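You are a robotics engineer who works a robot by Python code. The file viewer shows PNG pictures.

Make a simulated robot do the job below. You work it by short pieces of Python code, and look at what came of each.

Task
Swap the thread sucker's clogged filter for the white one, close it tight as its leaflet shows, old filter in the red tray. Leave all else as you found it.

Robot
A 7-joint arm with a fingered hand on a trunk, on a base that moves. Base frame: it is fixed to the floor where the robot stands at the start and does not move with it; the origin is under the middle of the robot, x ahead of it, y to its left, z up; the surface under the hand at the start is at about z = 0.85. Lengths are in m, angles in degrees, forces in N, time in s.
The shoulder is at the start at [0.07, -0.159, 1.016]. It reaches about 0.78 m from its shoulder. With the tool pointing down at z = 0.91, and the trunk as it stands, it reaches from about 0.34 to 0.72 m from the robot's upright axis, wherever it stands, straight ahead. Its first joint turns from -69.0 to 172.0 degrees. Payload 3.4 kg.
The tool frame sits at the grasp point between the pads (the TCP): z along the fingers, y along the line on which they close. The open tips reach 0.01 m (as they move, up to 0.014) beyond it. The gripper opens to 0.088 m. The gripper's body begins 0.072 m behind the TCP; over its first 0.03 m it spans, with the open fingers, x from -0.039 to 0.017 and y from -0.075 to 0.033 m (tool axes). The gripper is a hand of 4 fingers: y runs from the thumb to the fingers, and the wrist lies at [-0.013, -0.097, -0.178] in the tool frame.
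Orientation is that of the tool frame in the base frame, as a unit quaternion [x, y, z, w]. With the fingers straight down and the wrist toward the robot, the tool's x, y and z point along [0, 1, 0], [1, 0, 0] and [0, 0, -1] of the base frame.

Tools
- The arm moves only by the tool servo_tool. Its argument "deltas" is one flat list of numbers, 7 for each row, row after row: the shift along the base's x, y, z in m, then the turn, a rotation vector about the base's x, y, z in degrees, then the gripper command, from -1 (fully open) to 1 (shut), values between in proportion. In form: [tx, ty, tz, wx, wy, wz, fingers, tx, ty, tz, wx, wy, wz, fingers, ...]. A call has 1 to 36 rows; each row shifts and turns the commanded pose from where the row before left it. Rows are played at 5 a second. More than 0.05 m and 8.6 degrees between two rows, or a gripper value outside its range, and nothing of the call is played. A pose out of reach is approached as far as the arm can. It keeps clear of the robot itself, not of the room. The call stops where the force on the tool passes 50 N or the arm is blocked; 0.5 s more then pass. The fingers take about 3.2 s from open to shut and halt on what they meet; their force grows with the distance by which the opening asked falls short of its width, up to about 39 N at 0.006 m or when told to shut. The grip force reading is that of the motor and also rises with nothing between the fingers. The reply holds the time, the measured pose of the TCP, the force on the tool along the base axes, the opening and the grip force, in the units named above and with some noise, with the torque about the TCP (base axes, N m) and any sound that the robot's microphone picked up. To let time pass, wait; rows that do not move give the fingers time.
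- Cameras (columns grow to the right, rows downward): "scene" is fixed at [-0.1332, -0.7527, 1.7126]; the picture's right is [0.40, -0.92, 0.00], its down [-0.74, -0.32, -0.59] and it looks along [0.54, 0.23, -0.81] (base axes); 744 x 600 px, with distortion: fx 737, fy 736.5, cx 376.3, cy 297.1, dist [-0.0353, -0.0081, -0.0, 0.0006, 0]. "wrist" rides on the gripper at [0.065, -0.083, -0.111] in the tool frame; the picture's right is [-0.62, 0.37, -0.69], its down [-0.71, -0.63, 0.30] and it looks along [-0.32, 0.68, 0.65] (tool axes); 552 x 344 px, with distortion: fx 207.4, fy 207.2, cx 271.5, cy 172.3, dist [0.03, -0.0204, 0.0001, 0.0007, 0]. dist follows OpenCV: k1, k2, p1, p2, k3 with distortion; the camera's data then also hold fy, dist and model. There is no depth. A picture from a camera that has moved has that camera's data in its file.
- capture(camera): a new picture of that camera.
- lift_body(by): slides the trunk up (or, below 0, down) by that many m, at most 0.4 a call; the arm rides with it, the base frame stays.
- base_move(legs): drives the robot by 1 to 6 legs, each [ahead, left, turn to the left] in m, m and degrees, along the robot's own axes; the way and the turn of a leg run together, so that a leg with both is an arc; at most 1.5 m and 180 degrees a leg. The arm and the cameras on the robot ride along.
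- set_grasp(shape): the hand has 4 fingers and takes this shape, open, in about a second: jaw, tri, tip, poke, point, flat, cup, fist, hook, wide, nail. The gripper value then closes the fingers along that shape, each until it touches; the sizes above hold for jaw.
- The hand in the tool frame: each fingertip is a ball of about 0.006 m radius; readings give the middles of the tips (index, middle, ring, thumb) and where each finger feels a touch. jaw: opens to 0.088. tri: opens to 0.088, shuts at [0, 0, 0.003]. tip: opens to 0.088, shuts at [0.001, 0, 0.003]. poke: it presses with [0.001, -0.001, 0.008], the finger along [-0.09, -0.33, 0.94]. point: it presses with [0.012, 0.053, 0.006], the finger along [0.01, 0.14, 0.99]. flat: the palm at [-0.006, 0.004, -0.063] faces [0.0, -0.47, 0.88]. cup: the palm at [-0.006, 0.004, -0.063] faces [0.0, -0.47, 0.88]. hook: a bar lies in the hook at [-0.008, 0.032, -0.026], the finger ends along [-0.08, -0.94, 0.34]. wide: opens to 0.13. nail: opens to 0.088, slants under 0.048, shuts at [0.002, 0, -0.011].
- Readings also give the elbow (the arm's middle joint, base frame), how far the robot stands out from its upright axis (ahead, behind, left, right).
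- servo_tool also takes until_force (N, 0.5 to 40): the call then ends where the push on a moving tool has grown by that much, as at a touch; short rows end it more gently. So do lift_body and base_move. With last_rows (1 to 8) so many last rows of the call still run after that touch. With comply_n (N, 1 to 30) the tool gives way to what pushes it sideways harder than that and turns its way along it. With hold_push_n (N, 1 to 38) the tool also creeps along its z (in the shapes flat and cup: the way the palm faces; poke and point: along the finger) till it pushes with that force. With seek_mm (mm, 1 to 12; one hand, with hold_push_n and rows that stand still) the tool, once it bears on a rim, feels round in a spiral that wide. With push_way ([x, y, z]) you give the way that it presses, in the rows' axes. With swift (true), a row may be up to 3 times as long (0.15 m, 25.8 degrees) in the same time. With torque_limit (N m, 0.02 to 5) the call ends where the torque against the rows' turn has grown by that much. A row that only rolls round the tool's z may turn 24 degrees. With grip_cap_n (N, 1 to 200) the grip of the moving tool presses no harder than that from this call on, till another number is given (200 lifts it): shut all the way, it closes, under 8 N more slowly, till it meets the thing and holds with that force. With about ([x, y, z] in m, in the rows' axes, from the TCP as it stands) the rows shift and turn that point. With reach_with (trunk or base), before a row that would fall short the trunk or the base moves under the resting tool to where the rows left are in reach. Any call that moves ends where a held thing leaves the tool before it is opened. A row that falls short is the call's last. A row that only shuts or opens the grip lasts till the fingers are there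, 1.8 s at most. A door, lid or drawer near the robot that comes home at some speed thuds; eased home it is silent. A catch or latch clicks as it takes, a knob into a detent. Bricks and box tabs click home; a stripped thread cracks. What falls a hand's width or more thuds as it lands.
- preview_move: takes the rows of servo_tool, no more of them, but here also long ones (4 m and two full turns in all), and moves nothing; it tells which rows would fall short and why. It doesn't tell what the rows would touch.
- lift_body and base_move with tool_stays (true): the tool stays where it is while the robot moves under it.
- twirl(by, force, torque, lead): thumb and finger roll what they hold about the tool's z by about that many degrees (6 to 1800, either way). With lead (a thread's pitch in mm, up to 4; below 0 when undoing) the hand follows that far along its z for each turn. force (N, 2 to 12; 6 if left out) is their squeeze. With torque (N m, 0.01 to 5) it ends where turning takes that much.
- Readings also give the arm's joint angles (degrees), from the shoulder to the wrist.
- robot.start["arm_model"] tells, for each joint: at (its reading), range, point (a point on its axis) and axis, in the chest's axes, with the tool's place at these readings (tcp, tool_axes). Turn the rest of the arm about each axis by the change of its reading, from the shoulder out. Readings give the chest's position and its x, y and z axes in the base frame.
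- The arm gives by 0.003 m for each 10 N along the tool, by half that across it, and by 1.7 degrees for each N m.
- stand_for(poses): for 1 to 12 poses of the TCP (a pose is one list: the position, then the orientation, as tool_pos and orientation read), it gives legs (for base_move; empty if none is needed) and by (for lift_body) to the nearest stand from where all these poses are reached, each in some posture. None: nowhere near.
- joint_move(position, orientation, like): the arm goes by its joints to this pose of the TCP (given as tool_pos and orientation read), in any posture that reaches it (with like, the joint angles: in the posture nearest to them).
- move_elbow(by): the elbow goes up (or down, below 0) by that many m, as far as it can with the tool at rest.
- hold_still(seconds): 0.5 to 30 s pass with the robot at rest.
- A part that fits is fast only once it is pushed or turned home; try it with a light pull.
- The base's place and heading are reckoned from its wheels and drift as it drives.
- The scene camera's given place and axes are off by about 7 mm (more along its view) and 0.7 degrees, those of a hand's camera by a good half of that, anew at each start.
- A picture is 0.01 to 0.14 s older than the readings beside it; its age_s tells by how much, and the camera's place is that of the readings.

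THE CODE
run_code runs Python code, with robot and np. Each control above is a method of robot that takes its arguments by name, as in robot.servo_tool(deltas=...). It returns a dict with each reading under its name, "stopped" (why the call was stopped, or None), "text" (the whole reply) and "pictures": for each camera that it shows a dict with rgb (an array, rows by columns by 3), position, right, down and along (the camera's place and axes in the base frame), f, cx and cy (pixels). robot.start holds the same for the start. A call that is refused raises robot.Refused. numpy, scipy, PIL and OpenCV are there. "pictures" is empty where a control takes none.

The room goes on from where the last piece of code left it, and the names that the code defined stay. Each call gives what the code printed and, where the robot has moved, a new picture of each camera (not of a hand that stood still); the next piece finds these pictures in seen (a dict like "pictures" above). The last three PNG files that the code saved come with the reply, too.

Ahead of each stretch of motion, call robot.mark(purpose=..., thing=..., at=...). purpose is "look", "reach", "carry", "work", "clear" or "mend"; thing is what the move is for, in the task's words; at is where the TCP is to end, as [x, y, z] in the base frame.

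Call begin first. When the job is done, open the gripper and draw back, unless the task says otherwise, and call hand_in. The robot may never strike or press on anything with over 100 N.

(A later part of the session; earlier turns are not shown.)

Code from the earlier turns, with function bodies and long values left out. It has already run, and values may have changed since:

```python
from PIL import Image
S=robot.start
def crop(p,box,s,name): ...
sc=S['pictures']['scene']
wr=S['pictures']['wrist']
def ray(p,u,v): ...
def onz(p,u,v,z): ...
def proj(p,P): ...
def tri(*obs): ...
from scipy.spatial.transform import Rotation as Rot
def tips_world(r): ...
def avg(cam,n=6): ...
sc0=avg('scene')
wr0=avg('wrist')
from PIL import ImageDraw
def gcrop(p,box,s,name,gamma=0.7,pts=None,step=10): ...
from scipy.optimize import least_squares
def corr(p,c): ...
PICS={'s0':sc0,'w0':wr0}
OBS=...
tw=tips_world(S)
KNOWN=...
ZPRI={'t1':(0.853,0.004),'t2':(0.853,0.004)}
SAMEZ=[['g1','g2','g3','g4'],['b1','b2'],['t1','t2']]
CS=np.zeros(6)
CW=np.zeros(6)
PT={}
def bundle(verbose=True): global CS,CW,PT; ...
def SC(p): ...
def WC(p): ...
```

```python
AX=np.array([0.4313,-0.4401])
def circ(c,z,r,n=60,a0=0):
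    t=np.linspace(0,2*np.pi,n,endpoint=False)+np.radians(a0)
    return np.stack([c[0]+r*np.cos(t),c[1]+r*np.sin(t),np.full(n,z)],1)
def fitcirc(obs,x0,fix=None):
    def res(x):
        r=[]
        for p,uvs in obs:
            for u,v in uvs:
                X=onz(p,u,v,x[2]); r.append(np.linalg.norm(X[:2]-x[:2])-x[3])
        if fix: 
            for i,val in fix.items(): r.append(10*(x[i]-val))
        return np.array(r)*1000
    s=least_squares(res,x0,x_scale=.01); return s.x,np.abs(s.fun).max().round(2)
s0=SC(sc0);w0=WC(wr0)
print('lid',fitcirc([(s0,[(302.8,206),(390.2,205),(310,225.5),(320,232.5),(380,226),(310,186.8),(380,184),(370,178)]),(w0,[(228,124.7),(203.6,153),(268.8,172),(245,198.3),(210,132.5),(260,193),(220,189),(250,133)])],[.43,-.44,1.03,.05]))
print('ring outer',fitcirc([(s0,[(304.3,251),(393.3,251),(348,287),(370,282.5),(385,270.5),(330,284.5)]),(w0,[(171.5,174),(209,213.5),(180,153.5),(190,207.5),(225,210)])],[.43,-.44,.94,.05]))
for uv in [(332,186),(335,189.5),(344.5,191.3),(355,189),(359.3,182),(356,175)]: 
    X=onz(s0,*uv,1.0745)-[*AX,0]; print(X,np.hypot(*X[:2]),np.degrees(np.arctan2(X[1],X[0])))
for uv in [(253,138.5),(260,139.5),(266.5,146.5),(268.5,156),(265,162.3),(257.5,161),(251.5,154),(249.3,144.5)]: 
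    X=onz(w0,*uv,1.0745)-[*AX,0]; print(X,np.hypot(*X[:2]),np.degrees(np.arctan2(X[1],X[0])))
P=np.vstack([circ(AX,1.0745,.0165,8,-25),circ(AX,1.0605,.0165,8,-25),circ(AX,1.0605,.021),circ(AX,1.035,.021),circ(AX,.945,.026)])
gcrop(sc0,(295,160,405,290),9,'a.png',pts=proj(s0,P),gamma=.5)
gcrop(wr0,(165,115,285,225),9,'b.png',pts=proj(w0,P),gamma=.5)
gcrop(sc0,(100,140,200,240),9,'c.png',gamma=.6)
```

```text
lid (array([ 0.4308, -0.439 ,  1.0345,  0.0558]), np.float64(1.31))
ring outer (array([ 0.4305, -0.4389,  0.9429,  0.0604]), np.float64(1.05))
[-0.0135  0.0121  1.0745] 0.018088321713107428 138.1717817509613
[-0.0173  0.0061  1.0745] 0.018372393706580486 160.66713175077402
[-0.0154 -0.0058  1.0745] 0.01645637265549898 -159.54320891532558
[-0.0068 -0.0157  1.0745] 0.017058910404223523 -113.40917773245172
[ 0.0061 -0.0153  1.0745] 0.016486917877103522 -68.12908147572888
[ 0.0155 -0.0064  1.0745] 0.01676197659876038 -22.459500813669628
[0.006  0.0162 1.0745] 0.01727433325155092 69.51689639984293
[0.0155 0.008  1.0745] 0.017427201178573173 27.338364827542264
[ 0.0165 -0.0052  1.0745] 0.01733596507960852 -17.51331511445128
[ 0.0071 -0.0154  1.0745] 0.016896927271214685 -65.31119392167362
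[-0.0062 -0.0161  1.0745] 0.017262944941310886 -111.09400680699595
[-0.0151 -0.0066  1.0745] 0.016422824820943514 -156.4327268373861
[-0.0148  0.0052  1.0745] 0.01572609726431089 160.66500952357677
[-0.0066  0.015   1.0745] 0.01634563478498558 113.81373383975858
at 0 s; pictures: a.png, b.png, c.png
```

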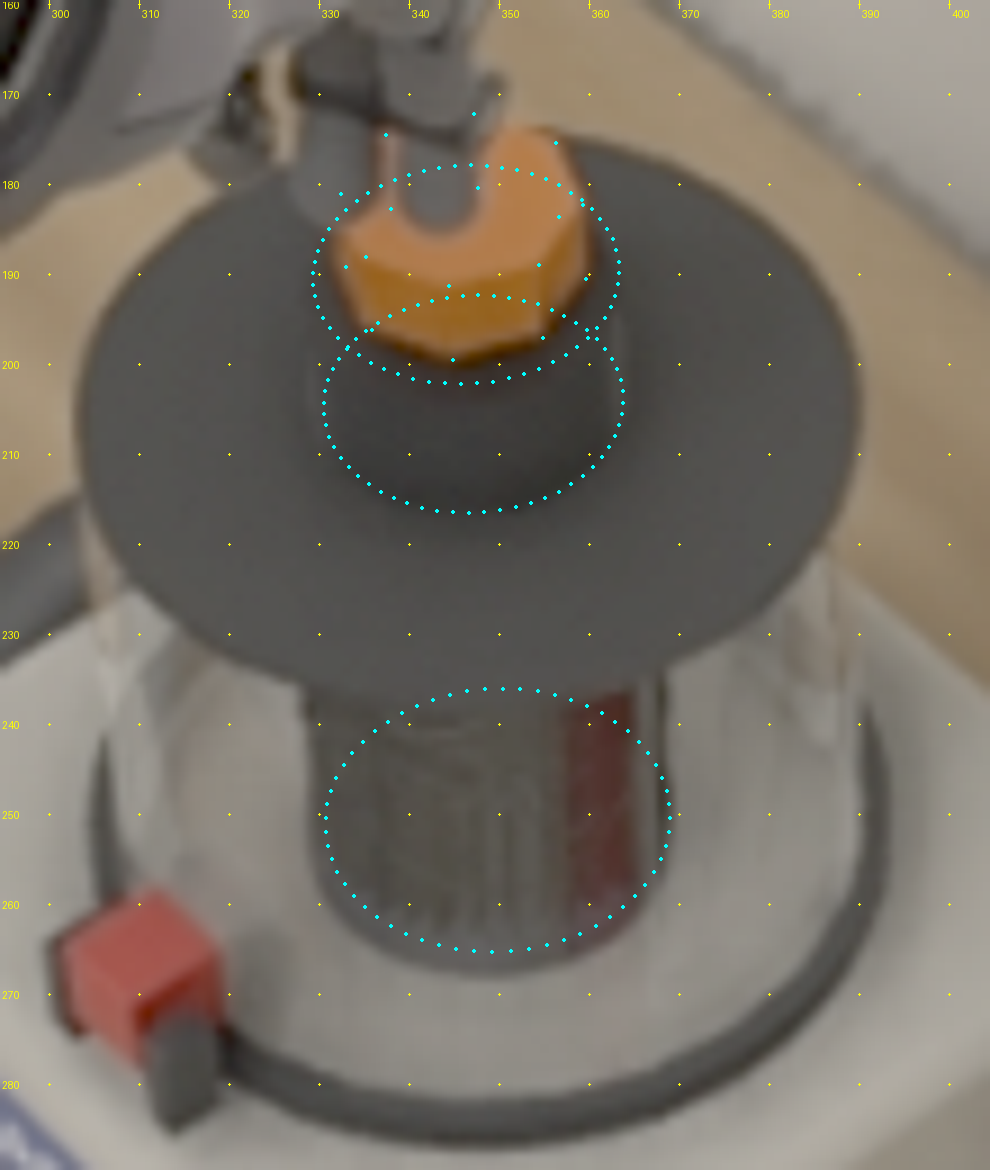

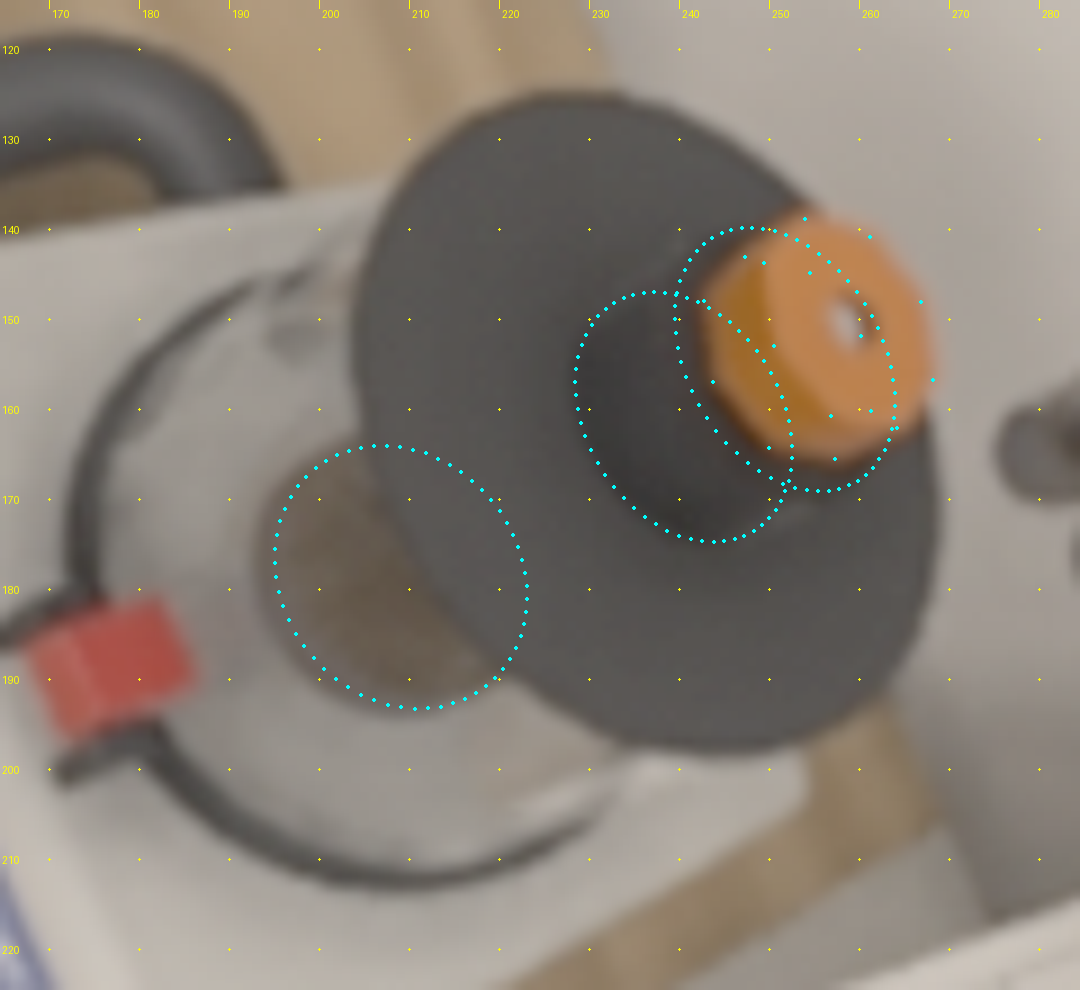

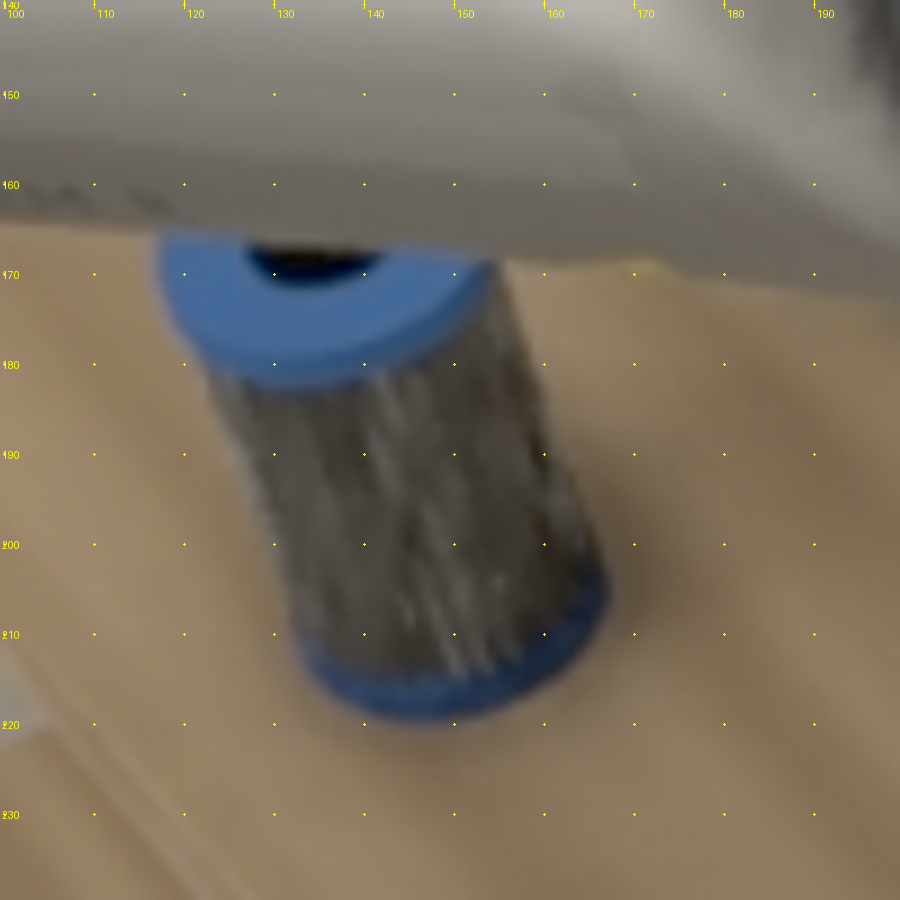

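```python
AX=np.array([0.4311,-0.4396])
print('spare bottom',fitcirc([(s0,[(133,212),(137,217.3),(146,220),(156,218),(164,212.5),(167,205)]),(w0,[(10,27),(25,31.5),(35,29.5),(41,23)])],[.45,-.07,.85,.027],{2:.851}))
for z in (.92,.925,.93,.935): print(z,onz(s0,135,166,z))
for z in (.87,.88,.89): print([onz(s0,u,v,z) for u,v in [(546,500),(463,577),(639,588)]])
R0=Rot.from_matrix(np.array([[0,1,0],[1,0,0],[0,0,-1.]]).T)
def RY(yaw): return Rot.from_euler('z',yaw,degrees=True)*R0
def pose(p,yaw): return list(p)+list(RY(yaw).as_quat())
def prev(wps,cur=None):
    cur=cur or LAST
    p=np.array(cur['tool_pos']);R=Rot.from_quat(cur['orientation']);rows=[]
    for q,y in wps:
        Rn=RY(y) if np.isscalar(y) else y
        rows+=list(np.array(q)-p)+list((Rn*R.inv()).as_rotvec(degrees=True))+[0];p=np.array(q);R=Rn
    print(robot.preview_move(deltas=[float(x) for x in rows])['text'])
LAST=S
Y=-43.5
prev([((*AX,1.11),Y),((*AX,1.07),Y),((*AX,1.11),Y),((.28,-.45,1.05),Y),((.28,-.45,.86),Y),((.28,-.45,1.05),Y),((*AX,1.11),Y),((*AX,1.05),Y),((*AX,1.20),Y),((.25,-.58,1.15),Y),((.25,-.58,.96),Y),((*AX,1.11),Y),((*AX,1.015),Y),((*AX,1.16),Y),((.15,-.80,1.05),-80),((.15,-.80,.925),-80)])
prev([((.452,-.068,1.0),0),((.452,-.068,.925),0),((.452,-.068,.925),Y),((.452,-.2,1.16),Y),((*AX,1.16),Y)])
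print(robot.stand_for(poses=[pose((*AX,1.2),Y),pose((.145,-.81,.925),-80),pose((.452,-.068,.925),Y),pose((.28,-.45,.86),Y)])['text'])
```

```text
spare bottom (array([ 0.454 , -0.0669,  0.851 ,  0.0279]), np.float64(2.72))
0.92 [ 0.4691 -0.0494  0.92  ]
0.925 [ 0.4653 -0.0539  0.925 ]
0.93 [ 0.4614 -0.0583  0.93  ]
0.935 [ 0.4575 -0.0627  0.935 ]
[array([ 0.2343, -0.7887,  0.87  ]), array([ 0.1107, -0.7306,  0.87  ]), array([ 0.1783, -0.9124,  0.87  ])]
[array([ 0.2298, -0.7882,  0.88  ]), array([ 0.1077, -0.7308,  0.88  ]), array([ 0.1745, -0.9104,  0.88  ])]
[array([ 0.2253, -0.7877,  0.89  ]), array([ 0.1047, -0.731 ,  0.89  ]), array([ 0.1707, -0.9085,  0.89  ])]
would fall short: row 15 (row 15: the arm is stretched; short by 0.029 m and 2.0 degrees; another posture of the arm reaches the last pose; with reach_with the robot looks for a place from which the rows are in reach)
fingertips at the last pose, as now bent (base frame): [[0.164, -0.846, 0.924], [0.151, -0.849, 0.923], [0.137, -0.852, 0.926], [0.142, -0.749, 0.925]]
would fall short: row 1, 2, 3, 4, 5 (row 1: the arm would meet the robot's body; short by 0.307 m and 0.0 degrees; another posture of the arm reaches the last pose; with reach_with the robot looks for a place from which the rows are in reach)
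fingertips at the last pose, as now bent (base frame): [[0.471, -0.468, 1.159], [0.462, -0.479, 1.158], [0.452, -0.489, 1.161], [0.396, -0.404, 1.16]]
legs: [[-0.075, -0.15, 0.0], [0.0, 0.0, 15.0]]
by: 0.2
at 0 s; pictures: scene, wrist
```

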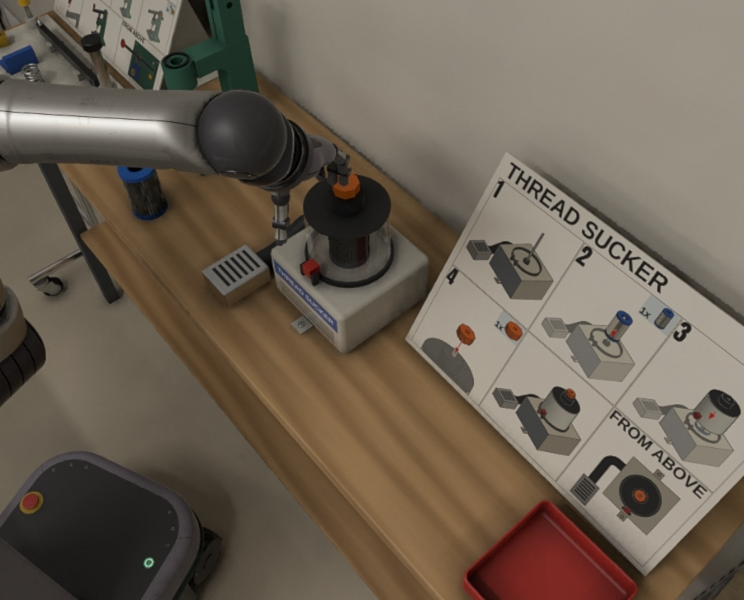

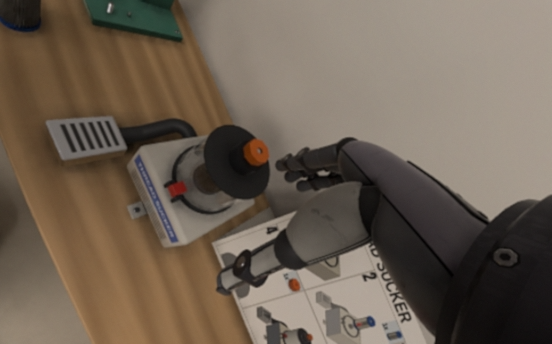

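```python
AM=S['arm_model'];q0=np.array(AM['at']);PP=np.array(AM['point']);AXS=np.array(AM['axis']);RNG=np.array(AM['range'])
def fk(q,chest):
    R=np.eye(3);t=np.zeros(3);pts=[]
    for i in range(7):
        pts.append(R@PP[i]+t+chest)
        Ri=Rot.from_rotvec(AXS[i]/np.linalg.norm(AXS[i])*np.radians(q[i]-q0[i])).as_matrix()
        t=t+R@(PP[i]-Ri@PP[i]);R=R@Ri
    return R@np.array(AM['tcp'])+t+chest,R@np.array(AM['tool_axes']).T,np.array(pts)
def ik(p,R,chest,qi,w=0.002):
    mid=RNG.mean(1);half=(RNG[:,1]-RNG[:,0])/2
    def res(q):
        a,b,_=fk(q,chest)
        return np.concatenate([a-p,0.3*(Rot.from_matrix(b)*R.inv()).as_rotvec(),w*((q-mid)/half)**3])
    s=least_squares(res,np.clip(qi,RNG[:,0]+.1,RNG[:,1]-.1),bounds=(RNG[:,0],RNG[:,1]),x_scale=50,max_nfev=80)
    return s.x,np.linalg.norm(s.fun[:6])
ch=np.array(S['chest position'])
for up in (0,.1,.19):
    print('up',up)
    for p,y in [((*AX,1.07),0),((*AX,1.07),Y),((*AX,1.07),-90),((*AX,1.2),Y),((.28,-.45,.86),Y),((.25,-.58,.96),Y),((.15,-.80,.925),-80),((.454,-.067,.925),0),((.454,-.067,.925),30),((.48,-.2,1.16),0)]:
        q,e=ik(np.array(p),RY(y),ch+[0,0,up],q0); print(np.round(p,2),y,q.round(0),round(e,4),fk(q,ch+[0,0,up])[2][3].round(2))
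prev([((*AX,1.16),Y),((.48,-.25,1.10),-10),((.454,-.067,1.0),20),((.454,-.067,.925),20),((.48,-.25,1.12),-10),((*AX,1.16),Y)])
```

```text
up 0
[ 0.43 -0.44  1.07] 0 [144.  -2. -76.  86.  72. -79. -79.] 0.0 [ 0.24 -0.17  1.24]
[ 0.43 -0.44  1.07] -43.5 [146. -14. -71.  95.  55. -54. -32.] 0.0 [ 0.23 -0.11  1.24]
[ 0.43 -0.44  1.07] -90 [154.  -8. -48.  86.  -5. -58.  54.] 0.0 [ 0.21 -0.14  1.26]
[ 0.43 -0.44  1.2 ] -43.5 [142.  -8. -90.  66.  58. -81. -23.] 0.0 [ 0.24 -0.15  1.24]
[ 0.28 -0.45  0.86] -43.5 [ 133.   -5.  -73.  136.  110.  -51. -101.] 0.0 [ 0.28 -0.16  1.2 ]
[ 0.25 -0.58  0.96] -43.5 [131.  13. -95. 104.  90. -67. -83.] 0.0 [ 0.27 -0.25  1.19]
[ 0.15 -0.8   0.92] -80 [ 127.   60. -101.   40.   79.  -56.  -27.] 0.0 [ 0.16 -0.42  1.09]
[ 0.45 -0.07  0.92] 0 [143.  41.  51. 126. -97. -60.  83.] 0.0001 [ 0.22 -0.33  1.19]
[ 0.45 -0.07  0.92] 30 [167.  13.  13. 124.  -5. -12. -20.] 0.0 [ 0.16 -0.22  1.28]
[ 0.48 -0.2   1.16] 0 [170. -23. -37.  87.  45. -67. -36.] 0.0001 [ 0.14 -0.07  1.27]
up 0.1
[ 0.43 -0.44  1.07] 0 [140.  -1. -68.  98.  79. -67. -92.] 0.0 [ 0.26 -0.18  1.33]
[ 0.43 -0.44  1.07] -43.5 [150.  -9. -55. 108.  57. -32. -39.] 0.0 [ 0.22 -0.14  1.35]
[ 0.43 -0.44  1.07] -90 [152.  -4. -39.  99. -16. -42.  69.] 0.0 [ 0.22 -0.16  1.35]
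[ 0.43 -0.44  1.2 ] -43.5 [140. -15. -81.  90.  61. -64. -33.] 0.0 [ 0.25 -0.11  1.33]
[ 0.28 -0.45  0.86] -43.5 [126.  10. -57. 133. -44.  50.  56.] 0.0 [ 0.3  -0.23  1.26]
[ 0.25 -0.58  0.96] -43.5 [125.  19. -83. 109. 105. -61. -97.] 0.0 [ 0.28 -0.28  1.26]
[ 0.15 -0.8   0.92] -80 [113.  63. -81.  45.  81. -45. -34.] 0.0 [ 0.16 -0.42  1.15]
[ 0.45 -0.07  0.92] 0 [ 158.  -23.    7.  129.  153.  -12. -130.] 0.0001 [ 0.19 -0.05  1.34]
[ 0.45 -0.07  0.92] 30 [ 153.   -4.    5.  126.  117.  -18. -137.] 0.0001 [ 0.22 -0.13  1.35]
[ 0.48 -0.2   1.16] 0 [170. -23. -30. 105.  52. -50. -46.] 0.0043 [ 0.14 -0.06  1.37]
up 0.19
[ 0.43 -0.44  1.07] 0 [ 136.    5.  -59.  104.   88.  -57. -105.] 0.0 [ 0.27 -0.21  1.4 ]
[ 0.43 -0.44  1.07] -43.5 [146.  -1. -47. 113.  81. -18. -63.] 0.0 [ 0.24 -0.18  1.43]
[ 0.43 -0.44  1.07] -90 [146.   1. -34. 104. -30. -31.  87.] 0.0 [ 0.25 -0.18  1.42]
[ 0.43 -0.44  1.2 ] -43.5 [150. -11. -60. 103.  54. -40. -34.] 0.0 [ 0.22 -0.13  1.44]
[ 0.28 -0.45  0.86] -43.5 [114.  23. -43. 125. -28.  52.  41.] 0.0 [ 0.31 -0.29  1.29]
[ 0.25 -0.58  0.96] -43.5 [ 118.   27.  -70.  108.  118.  -56. -108.] 0.0 [ 0.28 -0.31  1.31]
[ 0.15 -0.8   0.92] -80 [101.  72. -52.  37.  67. -32. -32.] 0.0 [ 0.14 -0.43  1.2 ]
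[ 0.45 -0.07  0.92] 0 [121.  27.  34. 125.  42.  49. -61.] 0.0 [ 0.3  -0.27  1.32]
[ 0.45 -0.07  0.92] 30 [ 135.  -13.   -0.  122.  139.  -31. -154.] 0.0001 [ 0.28 -0.1   1.38]
[ 0.48 -0.2   1.16] 0 [170. -12. -18. 118.  51. -27. -52.] 0.0001 [ 0.14 -0.11  1.47]
would fall short: row 2, 3, 4, 5 (row 2: the arm would meet the robot's body; short by 0.11 m and 18.0 degrees; another posture of the arm reaches the last pose; with reach_with the robot looks for a place from which the rows are in reach)
fingertips at the last pose, as now bent (base frame): [[0.471, -0.468, 1.159], [0.462, -0.479, 1.158], [0.452, -0.489, 1.161], [0.396, -0.404, 1.16]]
at 0 s; pictures: scene, wrist
```

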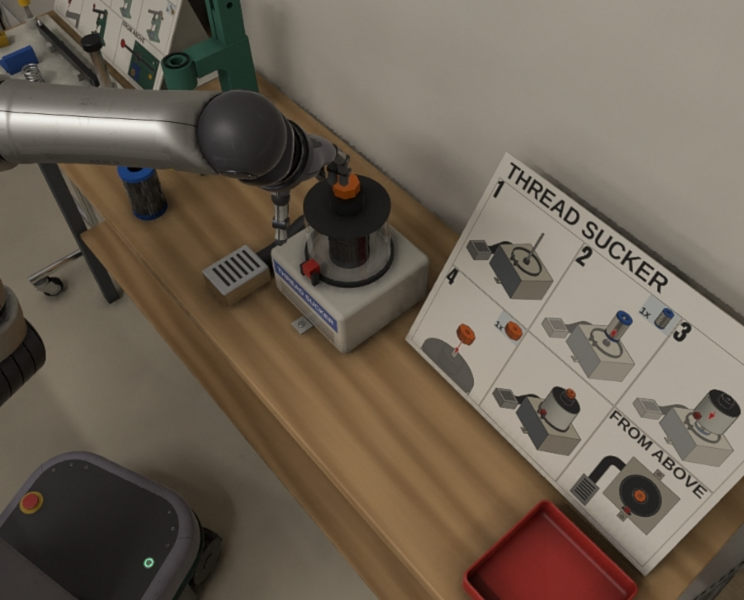

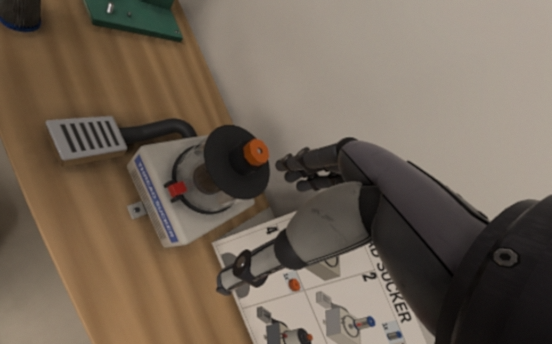

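```python
def swivel(q,chest):
    pts=fk(q,chest)[2];s,e,w=pts[1],pts[3],pts[5]
    a=(w-s)/np.linalg.norm(w-s);u=np.array([0,0,1.])-a*a[2];u/=np.linalg.norm(u);r=np.cross(a,u)
    return np.degrees(np.arctan2((e-s)@r,(e-s)@u))
def iks(p,R,chest,sw,qi):
    def res(q):
        a,b,_=fk(q,chest)
        return np.concatenate([a-p,0.3*(Rot.from_matrix(b)*R.inv()).as_rotvec(),[.002*(swivel(q,chest)-sw)]])
    s=least_squares(res,qi,method='lm',x_scale=50,max_nfev=400)
    return s.x,np.linalg.norm(s.fun[:6])
print(swivel(q0,ch))
for up in (0,.19):
    print('up',up)
    for p,y in [((*AX,1.07),0),((*AX,1.07),Y),((*AX,1.2),Y),((.28,-.45,.86),Y),((.25,-.58,.96),Y),((.15,-.80,.925),-80),((.454,-.067,.925),10),((.48,-.2,1.16),0)]:
        print(np.round(p,2),y);q=q0
        for sw in (0,30,60,90,120):
            q,e=iks(np.array(p),RY(y),ch+[0,0,up],sw,q); print('   ',sw,q.round(0),round(e,3),fk(q,ch+[0,0,up])[2][3].round(2),'margin',np.minimum(q-RNG[:,0],RNG[:,1]-q).min().round())
```

```text
-13.896831868824995
up 0
[ 0.43 -0.44  1.07] 0
    0 [169.  12. -47.  86.  32. -56. -61.] 0.0 [ 0.14 -0.24  1.28] margin 1.0
    30 [183.  28. -30.  86.  -4. -51. -37.] 0.0 [ 0.08 -0.3   1.26] margin -13.0
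    60 [192.  47. -14.  86. -40. -59. -15.] 0.0 [ 0.06 -0.37  1.2 ] margin -22.0
    90 [195.  68.   6.  86. -67. -75.  -2.] 0.0 [ 0.07 -0.42  1.13] margin -25.0
    120 [126.  84.  96.  86. -90. -95.   2.] 0.0 [ 0.12 -0.43  1.05] margin 20.0
[ 0.43 -0.44  1.07] -43.5
    0 [173.   5. -38.  95.  -5. -40.   8.] 0.0 [ 0.12 -0.2   1.29] margin -3.0
    30 [185.  25. -21.  95. -46. -49.  36.] 0.0 [ 0.08 -0.29  1.27] margin -15.0
    60 [191.  47.  -5.  95. -74. -68.  48.] 0.0 [ 0.06 -0.36  1.21] margin -21.0
    90 [185.  69.  21.  95. -95. -89.  51.] 0.0 [ 0.09 -0.42  1.13] margin -15.0
    120 [ 102.   79.  122.   95. -117. -110.   45.] 0.0 [ 0.14 -0.43  1.05] margin 5.0
[ 0.43 -0.44  1.2 ] -43.5
    0 [171.   7. -38.  66.  -3. -66.   6.] 0.0 [ 0.13 -0.21  1.29] margin -1.0
    30 [179.  22. -14.  66. -35. -71.  22.] 0.0 [ 0.1  -0.27  1.27] margin -9.0
    60 [179.  38.  10.  66. -63. -83.  32.] 0.0 [ 0.1  -0.33  1.24] margin -9.0
    90 [169.  53.  43.  66. -88. -99.  36.] 0.0 [ 0.13 -0.37  1.19] margin 1.0
    120 [ 141.   60.   92.   66. -115. -114.   33.] 0.0 [ 0.17 -0.39  1.15] margin 1.0
[ 0.28 -0.45  0.86] -43.5
    0 [ 172.   13.  -60.  136.  302.   12. -317.] 0.0 [ 0.12 -0.25  1.28] margin -145.0
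    30 [ 198.   28.  -59.  136.  246.  -17. -274.] 0.0 [ 0.01 -0.31  1.24] margin -102.0
    60 [ 229.   41.  -66.  136.  251.  -43. -294.] 0.0 [-0.07 -0.36  1.15] margin -122.0
    90 [ 268.   49.  -84.  136.  245.  -68. -306.] 0.0 [-0.09 -0.39  1.03] margin -134.0
    120 [ 310.   47. -106.  136.  235.  -92. -320.] 0.0 [-0.06 -0.38  0.9 ] margin -148.0
[ 0.25 -0.58  0.96] -43.5
    0 [175.  18. -73. 104.  38. -30. -60.] 0.0 [ 0.1  -0.27  1.27] margin -5.0
    30 [199.  27. -65. 104. -25. -27. -10.] 0.0 [ 0.   -0.31  1.25] margin -29.0
    60 [224.  38. -60. 104. -67. -44.  17.] 0.0 [-0.06 -0.35  1.17] margin -54.0
    90 [254.  50. -63. 104. -90. -67.  23.] 0.0 [-0.08 -0.39  1.07] margin -84.0
    120 [ 293.   58.  -77.  104. -108.  -90.   19.] 0.0 [-0.05 -0.41  0.98] margin -123.0
[ 0.15 -0.8   0.92] -80
    0 [170.  60. -79.  40.   4. -43.  -7.] 0.0 [ 0.09 -0.42  1.13] margin -0.0
    30 [192.  63. -69.  40. -34. -45.   7.] 0.0 [ 0.06 -0.42  1.12] margin -22.0
    60 [214.  68. -62.  40. -68. -53.  15.] 0.0 [ 0.03 -0.43  1.09] margin -44.0
    90 [241.  73. -59.  40. -97. -63.  17.] 0.0 [ 0.02 -0.43  1.06] margin -71.0
    120 [ 277.   78.  -66.   40. -124.  -72.   13.] 0.0 [ 0.03 -0.44  1.02] margin -107.0
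[ 0.45 -0.07  0.92] 10
    0 [171.  -2.  12. 126.  -9.  -8.  10.] 0.0 [ 0.14 -0.14  1.29] margin -1.0
    30 [162.  24.  27. 126. -81. -29.  70.] 0.0 [ 0.17 -0.26  1.26] margin 8.0
    60 [142.  45.  52. 126. -96. -56.  70.] 0.0 [ 0.21 -0.34  1.17] margin 18.0
    90 [ 101.   53.   96.  126. -109.  -81.   64.] 0.0 [ 0.25 -0.37  1.06] margin 18.0
    120 [  65.   41.  136.  126. -124. -105.   53.] 0.0 [ 0.28 -0.33  0.94] margin 10.0
[ 0.48 -0.2   1.16] 0
    0 [180.   0. -10.  87.   7. -56. -12.] 0.0 [ 0.1  -0.16  1.3 ] margin -10.0
    30 [180.  21.  12.  87. -28. -60.  12.] 0.0 [ 0.1  -0.25  1.28] margin -10.0
    60 [169.  40.  39.  87. -57. -74.  28.] 0.0 [ 0.13 -0.33  1.23] margin 1.0
    90 [143.  51.  79.  87. -80. -92.  35.] 0.0 [ 0.19 -0.36  1.17] margin 23.0
    120 [ 112.   47.  125.   87. -102. -113.   35.] 0.0 [ 0.26 -0.35  1.11] margin 2.0
up 0.19
[ 0.43 -0.44  1.07] 0
    0 [158.  22. -44. 104.  57. -32. -94.] 0.0 [ 0.18 -0.28  1.43] margin 12.0
    30 [176.  41. -35. 104.  -5. -21. -47.] 0.0 [ 0.11 -0.35  1.4 ] margin -6.0
    60 [198.  61. -34. 104. -62. -35.  -5.] 0.0 [ 0.06 -0.41  1.33] margin -28.0
    90 [253.  78. -68. 104. -87. -57.   3.] 0.0 [ 0.04 -0.44  1.23] margin -83.0
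    120 [ 345.   70. -141.  104. -106.  -80.    1.] 0.0 [ 0.07 -0.43  1.12] margin -175.0
[ 0.43 -0.44  1.07] -43.5
    0 [ 160.   15.  -35.  113.  147.    6. -143.] 0.0 [ 0.18 -0.25  1.45] margin 10.0
    30 [ 174.   37.  -26.  113.   90.   29. -103.] 0.0 [ 0.12 -0.34  1.42] margin -4.0
    60 [ 190.   61.  -22.  113.   76.   53. -107.] 0.0 [ 0.07 -0.41  1.34] margin -20.0
    90 [ 243.   83.  -57.  113.   63.   76. -117.] 0.0 [ 0.06 -0.44  1.23] margin -73.0
    120 [ 359.   69. -156.  113.   46.   96. -131.] 0.0 [ 0.09 -0.42  1.12] margin -189.0
[ 0.43 -0.44  1.2 ] -43.5
    0 [171.   7. -38. 103.  -7. -28.  10.] 0.0 [ 0.13 -0.21  1.47] margin -1.0
    30 [184.  28. -23. 103. -55. -41.  45.] 0.0 [ 0.08 -0.3   1.45] margin -14.0
    60 [193.  51. -11. 103. -82. -62.  56.] 0.0 [ 0.06 -0.38  1.38] margin -23.0
    90 [ 195.   75.    5.  103. -101.  -85.   55.] 0.0 [ 0.08 -0.43  1.29] margin -25.0
    120 [ 232.  100.  -14.  103. -121. -107.   47.] 0.0 [ 0.13 -0.43  1.19] margin -62.0
[ 0.28 -0.45  0.86] -43.5
    0 [142.  47. -43. 125. -16.  39.  -1.] 0.0 [ 0.19 -0.38  1.33] margin 19.0
    30 [181.  65. -63. 125.   3.  36. -44.] 0.0 [ 0.08 -0.42  1.3 ] margin -11.0
    60 [ 249.   66. -112.  125.   20.   42.  -85.] 0.0 [-0.02 -0.42  1.23] margin -79.0
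    90 [ 291.   50. -136.  125.   28.   53. -117.] 0.0 [-0.08 -0.39  1.13] margin -121.0
    120 [ 315.   30. -138.  125.   27.   65. -144.] 0.0 [-0.08 -0.31  1.03] margin -145.0
[ 0.25 -0.58  0.96] -43.5
    0 [ 165.   43.  -68.  108.  646.   19. -673.] 0.0 [ 0.13 -0.37  1.38] margin -501.0
    30 [ 199.   51.  -77.  108.  596.   -5. -642.] 0.0 [ 0.02 -0.39  1.36] margin -470.0
    60 [ 240.   53.  -91.  108.  613.  -28. -677.] 0.0 [-0.06 -0.4   1.28] margin -505.0
    90 [ 279.   50. -105.  108.  605.  -50. -691.] 0.0 [-0.09 -0.39  1.17] margin -519.0
    120 [ 312.   41. -112.  108.  593.  -70. -705.] 0.0 [-0.07 -0.36  1.07] margin -533.0
[ 0.15 -0.8   0.92] -80
    0 [ 148.   80.  -57.   37.  187.   24. -190.] 0.0 [ 0.1  -0.44  1.22] margin -23.0
    30 [ 214.   83.  -95.   37.  139.   27. -169.] 0.0 [ 0.06 -0.44  1.21] margin -44.0
    60 [ 274.   79. -126.   37.  103.   35. -160.] 0.0 [ 0.04 -0.44  1.19] margin -104.0
    90 [ 306.   73. -129.   37.   75.   44. -160.] 0.0 [ 0.03 -0.43  1.16] margin -136.0
    120 [ 330.   67. -122.   37.   50.   53. -166.] 0.0 [ 0.04 -0.43  1.12] margin -160.0
[ 0.45 -0.07  0.92] 10
    0 [136.  -8.   9. 125.   3.  26.  -1.] 0.0 [ 0.28 -0.11  1.38] margin 15.0
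    30 [129.  18.  23. 125.  31.  35. -51.] 0.0 [ 0.3  -0.23  1.35] margin 19.0
    60 [112.  40.  44. 125.  40.  50. -82.] 0.0 [ 0.29 -0.32  1.27] margin 19.0
    90 [  76.   53.   84.  125.   37.   67. -106.] 0.0 [ 0.25 -0.36  1.16] margin 19.0
    120 [  36.   45.  128.  125.   29.   81. -128.] 0.0 [ 0.21 -0.34  1.04] margin 19.0
[ 0.48 -0.2   1.16] 0
    0 [173.   1. -10. 118.  18. -20. -24.] 0.0 [ 0.13 -0.17  1.48] margin -3.0
    30 [174.  27.   5. 118. -55. -29.  36.] 0.0 [ 0.12 -0.28  1.45] margin -4.0
    60 [165.  52.  26. 118. -82. -52.  50.] 0.0 [ 0.14 -0.37  1.37] margin 5.0
    90 [122.  69.  80. 118. -99. -77.  50.] 0.0 [ 0.18 -0.41  1.27] margin 26.0
    120 [  66.   58.  146.  118. -115. -101.   42.] 0.0 [ 0.23 -0.39  1.16] margin 1.0
at 0 s; pictures: none, as the robot has not moved
```

```python
def G(w): return float(np.clip(1-w/0.044,-1,1))
GR=-1.
def show(r):
    global LAST
    LAST=r
    R=Rot.from_quat(r['orientation']); e=(R*R0.inv()).as_euler('ZYX',degrees=True)
    print(r['text']); print('yaw,pitch,roll',e.round(2))
    return r
def path(wps,g=None,v=0.035,w=7.0,blend=0.04,start=None,g_from=0.,g_to=1.):
    st=start or LAST
    P=[np.array(st['tool_pos'],float)]+[np.array(p,float) for p,_ in wps]
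    Rs=[Rot.from_quat(st['orientation'])]+[RY(y) if np.isscalar(y) else y for _,y in wps]
    X=np.array([np.concatenate([p,(R*Rs[0].inv()).as_rotvec(degrees=True)]) for p,R in zip(P,Rs)])
    D=[X[0]]
    for i in range(1,len(X)-1):
        la=np.linalg.norm(P[i]-P[i-1]);lb=np.linalg.norm(P[i+1]-P[i])
        bl=blend[i-1] if isinstance(blend,(list,tuple)) else blend
        a=X[i]+(X[i-1]-X[i])*min(.5,bl/max(la,1e-6));b=X[i]+(X[i+1]-X[i])*min(.5,bl/max(lb,1e-6))
        for t in np.linspace(0,1,15): D.append((1-t)**2*a+2*t*(1-t)*X[i]+t*t*b)
    D.append(X[-1]);D=np.array(D);d=np.diff(D,axis=0)
    s=np.concatenate([[0],np.cumsum(np.maximum(np.linalg.norm(d[:,:3],axis=1)/v,np.linalg.norm(d[:,3:],axis=1)/w)+1e-9)])
    n=1
    while True:
        k=np.arange(n);sp=np.minimum(1,np.minimum(k+1,n-k)/3.)
        if sp.sum()>=s[-1]:break
        n+=1
    u=np.concatenate([[0],np.cumsum(sp)])/sp.sum()*s[-1]
    Q=np.stack([np.interp(u,s,D[:,j]) for j in range(6)],1)
    g=GR if g is None else g
    rows=[]
    for i in range(n):
        dr=(Rot.from_rotvec(Q[i+1,3:],degrees=True)*Rot.from_rotvec(Q[i,3:],degrees=True).inv()).as_rotvec(degrees=True)
        f=np.clip(((i+1)/n-g_from)/(g_to-g_from),0,1)
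        rows.append(list(Q[i+1,:3]-Q[i,:3])+list(dr)+[GR+(g-GR)*f])
    return rows
def play(rows,quiet=False,**kw):
    global GR,LAST
    r=robot.servo_tool(deltas=[float(x) for row in rows for x in row],**kw)
    GR=rows[-1][6]; LAST=r
    return r if quiet else show(r)
def pv(rows): print(robot.preview_move(deltas=[float(x) for row in rows for x in row])['text'])
def mark(p,t,at): robot.mark(purpose=p,thing=t,at=[float(x) for x in at])
mark('reach','orange nut of the thread sucker',(*AX,1.072))
show(robot.set_grasp(shape='tip'))
rows=path([((*AX,1.135),Y),((*AX,1.10),Y)],g=G(.05),g_to=.8)
print(len(rows))
r=play(rows)
```

```text
time: 0.9
tool_pos: [0.3182, -0.4481, 1.1437]
orientation: [0.708, 0.707, 0.001, -0.001]
force: [0.1, 0.3, 0.4]
wrist_torque: [0.01, 0.0, -0.01]
width: 0.0881
finger_force: 0.1
shape: tip
fingertips: [[0.0015, 0.0495, 0.0013], [-0.0063, -0.0028, -0.0352], [-0.0208, -0.0058, -0.0434], [0.0007, -0.0503, 0.0008]]
joint angles: [169.6, -0.8, -72.8, 86.9, 45.8, -80.1, -75.3]
elbow: [0.1294, -0.1796, 1.2857]
trunk travel left (down, up): [-0.639, 0.201]
robot x, y, heading: [0.0032, -0.0007, 0.0]
stands out: [0.376, 0.225, 0.226, 0.503]
chest position: [-0.0013, -0.0013, 1.0157]
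chest axes: [[1.0, 0.0, 0.0001], [0.0, 1.0, 0.0014], [-0.0001, -0.0014, 1.0]]
yaw,pitch,roll [-0.08  0.    0.16]
9
time: 3.9
tool_pos: [0.4319, -0.441, 1.1009]
orientation: [0.918, 0.395, -0.001, -0.001]
force: [0.2, -0.3, 0.1]
wrist_torque: [0.0, 0.0, 0.01]
width: 0.0491
finger_force: 0.0
shape: tip
fingertips: [[0.0005, 0.0308, 0.0035], [-0.0062, -0.0027, -0.04], [-0.0211, -0.0056, -0.0464], [-0.0005, -0.0318, 0.0028]]
joint angles: [139.2, -15.6, -82.4, 89.7, 62.3, -65.1, -33.7]
elbow: [0.2543, -0.112, 1.2231]
joints allow a turn about the tool's z of: [100.0, -110.0]
trunk travel left (down, up): [-0.639, 0.201]
robot x, y, heading: [0.0032, -0.0007, 0.0]
stands out: [0.473, 0.225, 0.226, 0.488]
chest position: [-0.0007, -0.0011, 1.0157]
chest axes: [[1.0, 0.0, -0.0005], [0.0, 1.0, 0.0011], [0.0005, -0.0011, 1.0]]
yaw,pitch,roll [-43.44   0.15  -0.06]
at 4 s; pictures: scene, wrist
```

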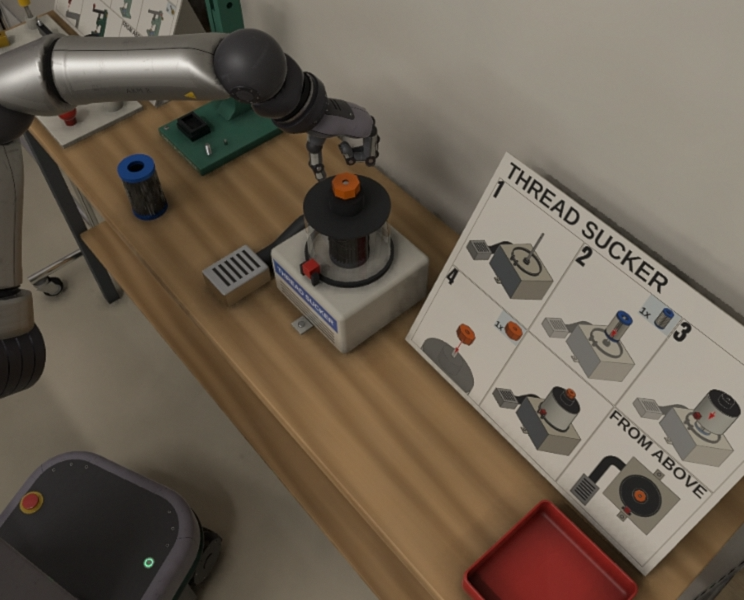

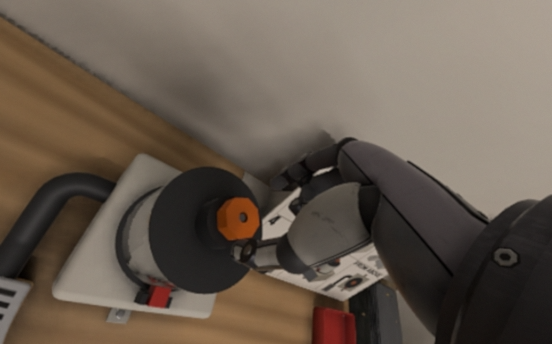

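```python
sc1=avg('scene');wr1=avg('wrist');R1=LAST
P=np.vstack([circ(AX,1.0745,.017,8,-21),[[*AX,1.0745]],circ(AX,1.0345,.0558),tips_world(R1),[PT[k] for k in ('screw','t1','t2','red','four','g4')]])
gcrop(sc1,(295,120,405,230),9,'a.png',pts=proj(SC(sc1),P),gamma=.6)
gcrop(wr1,(90,160,310,335),6,'b.png',pts=proj(WC(wr1),P),gamma=.6)
gcrop(sc1,(20,60,260,240),6,'c.png',gamma=.8,step=50)
```

```text
at 4 s; pictures: a.png, b.png, c.png
```

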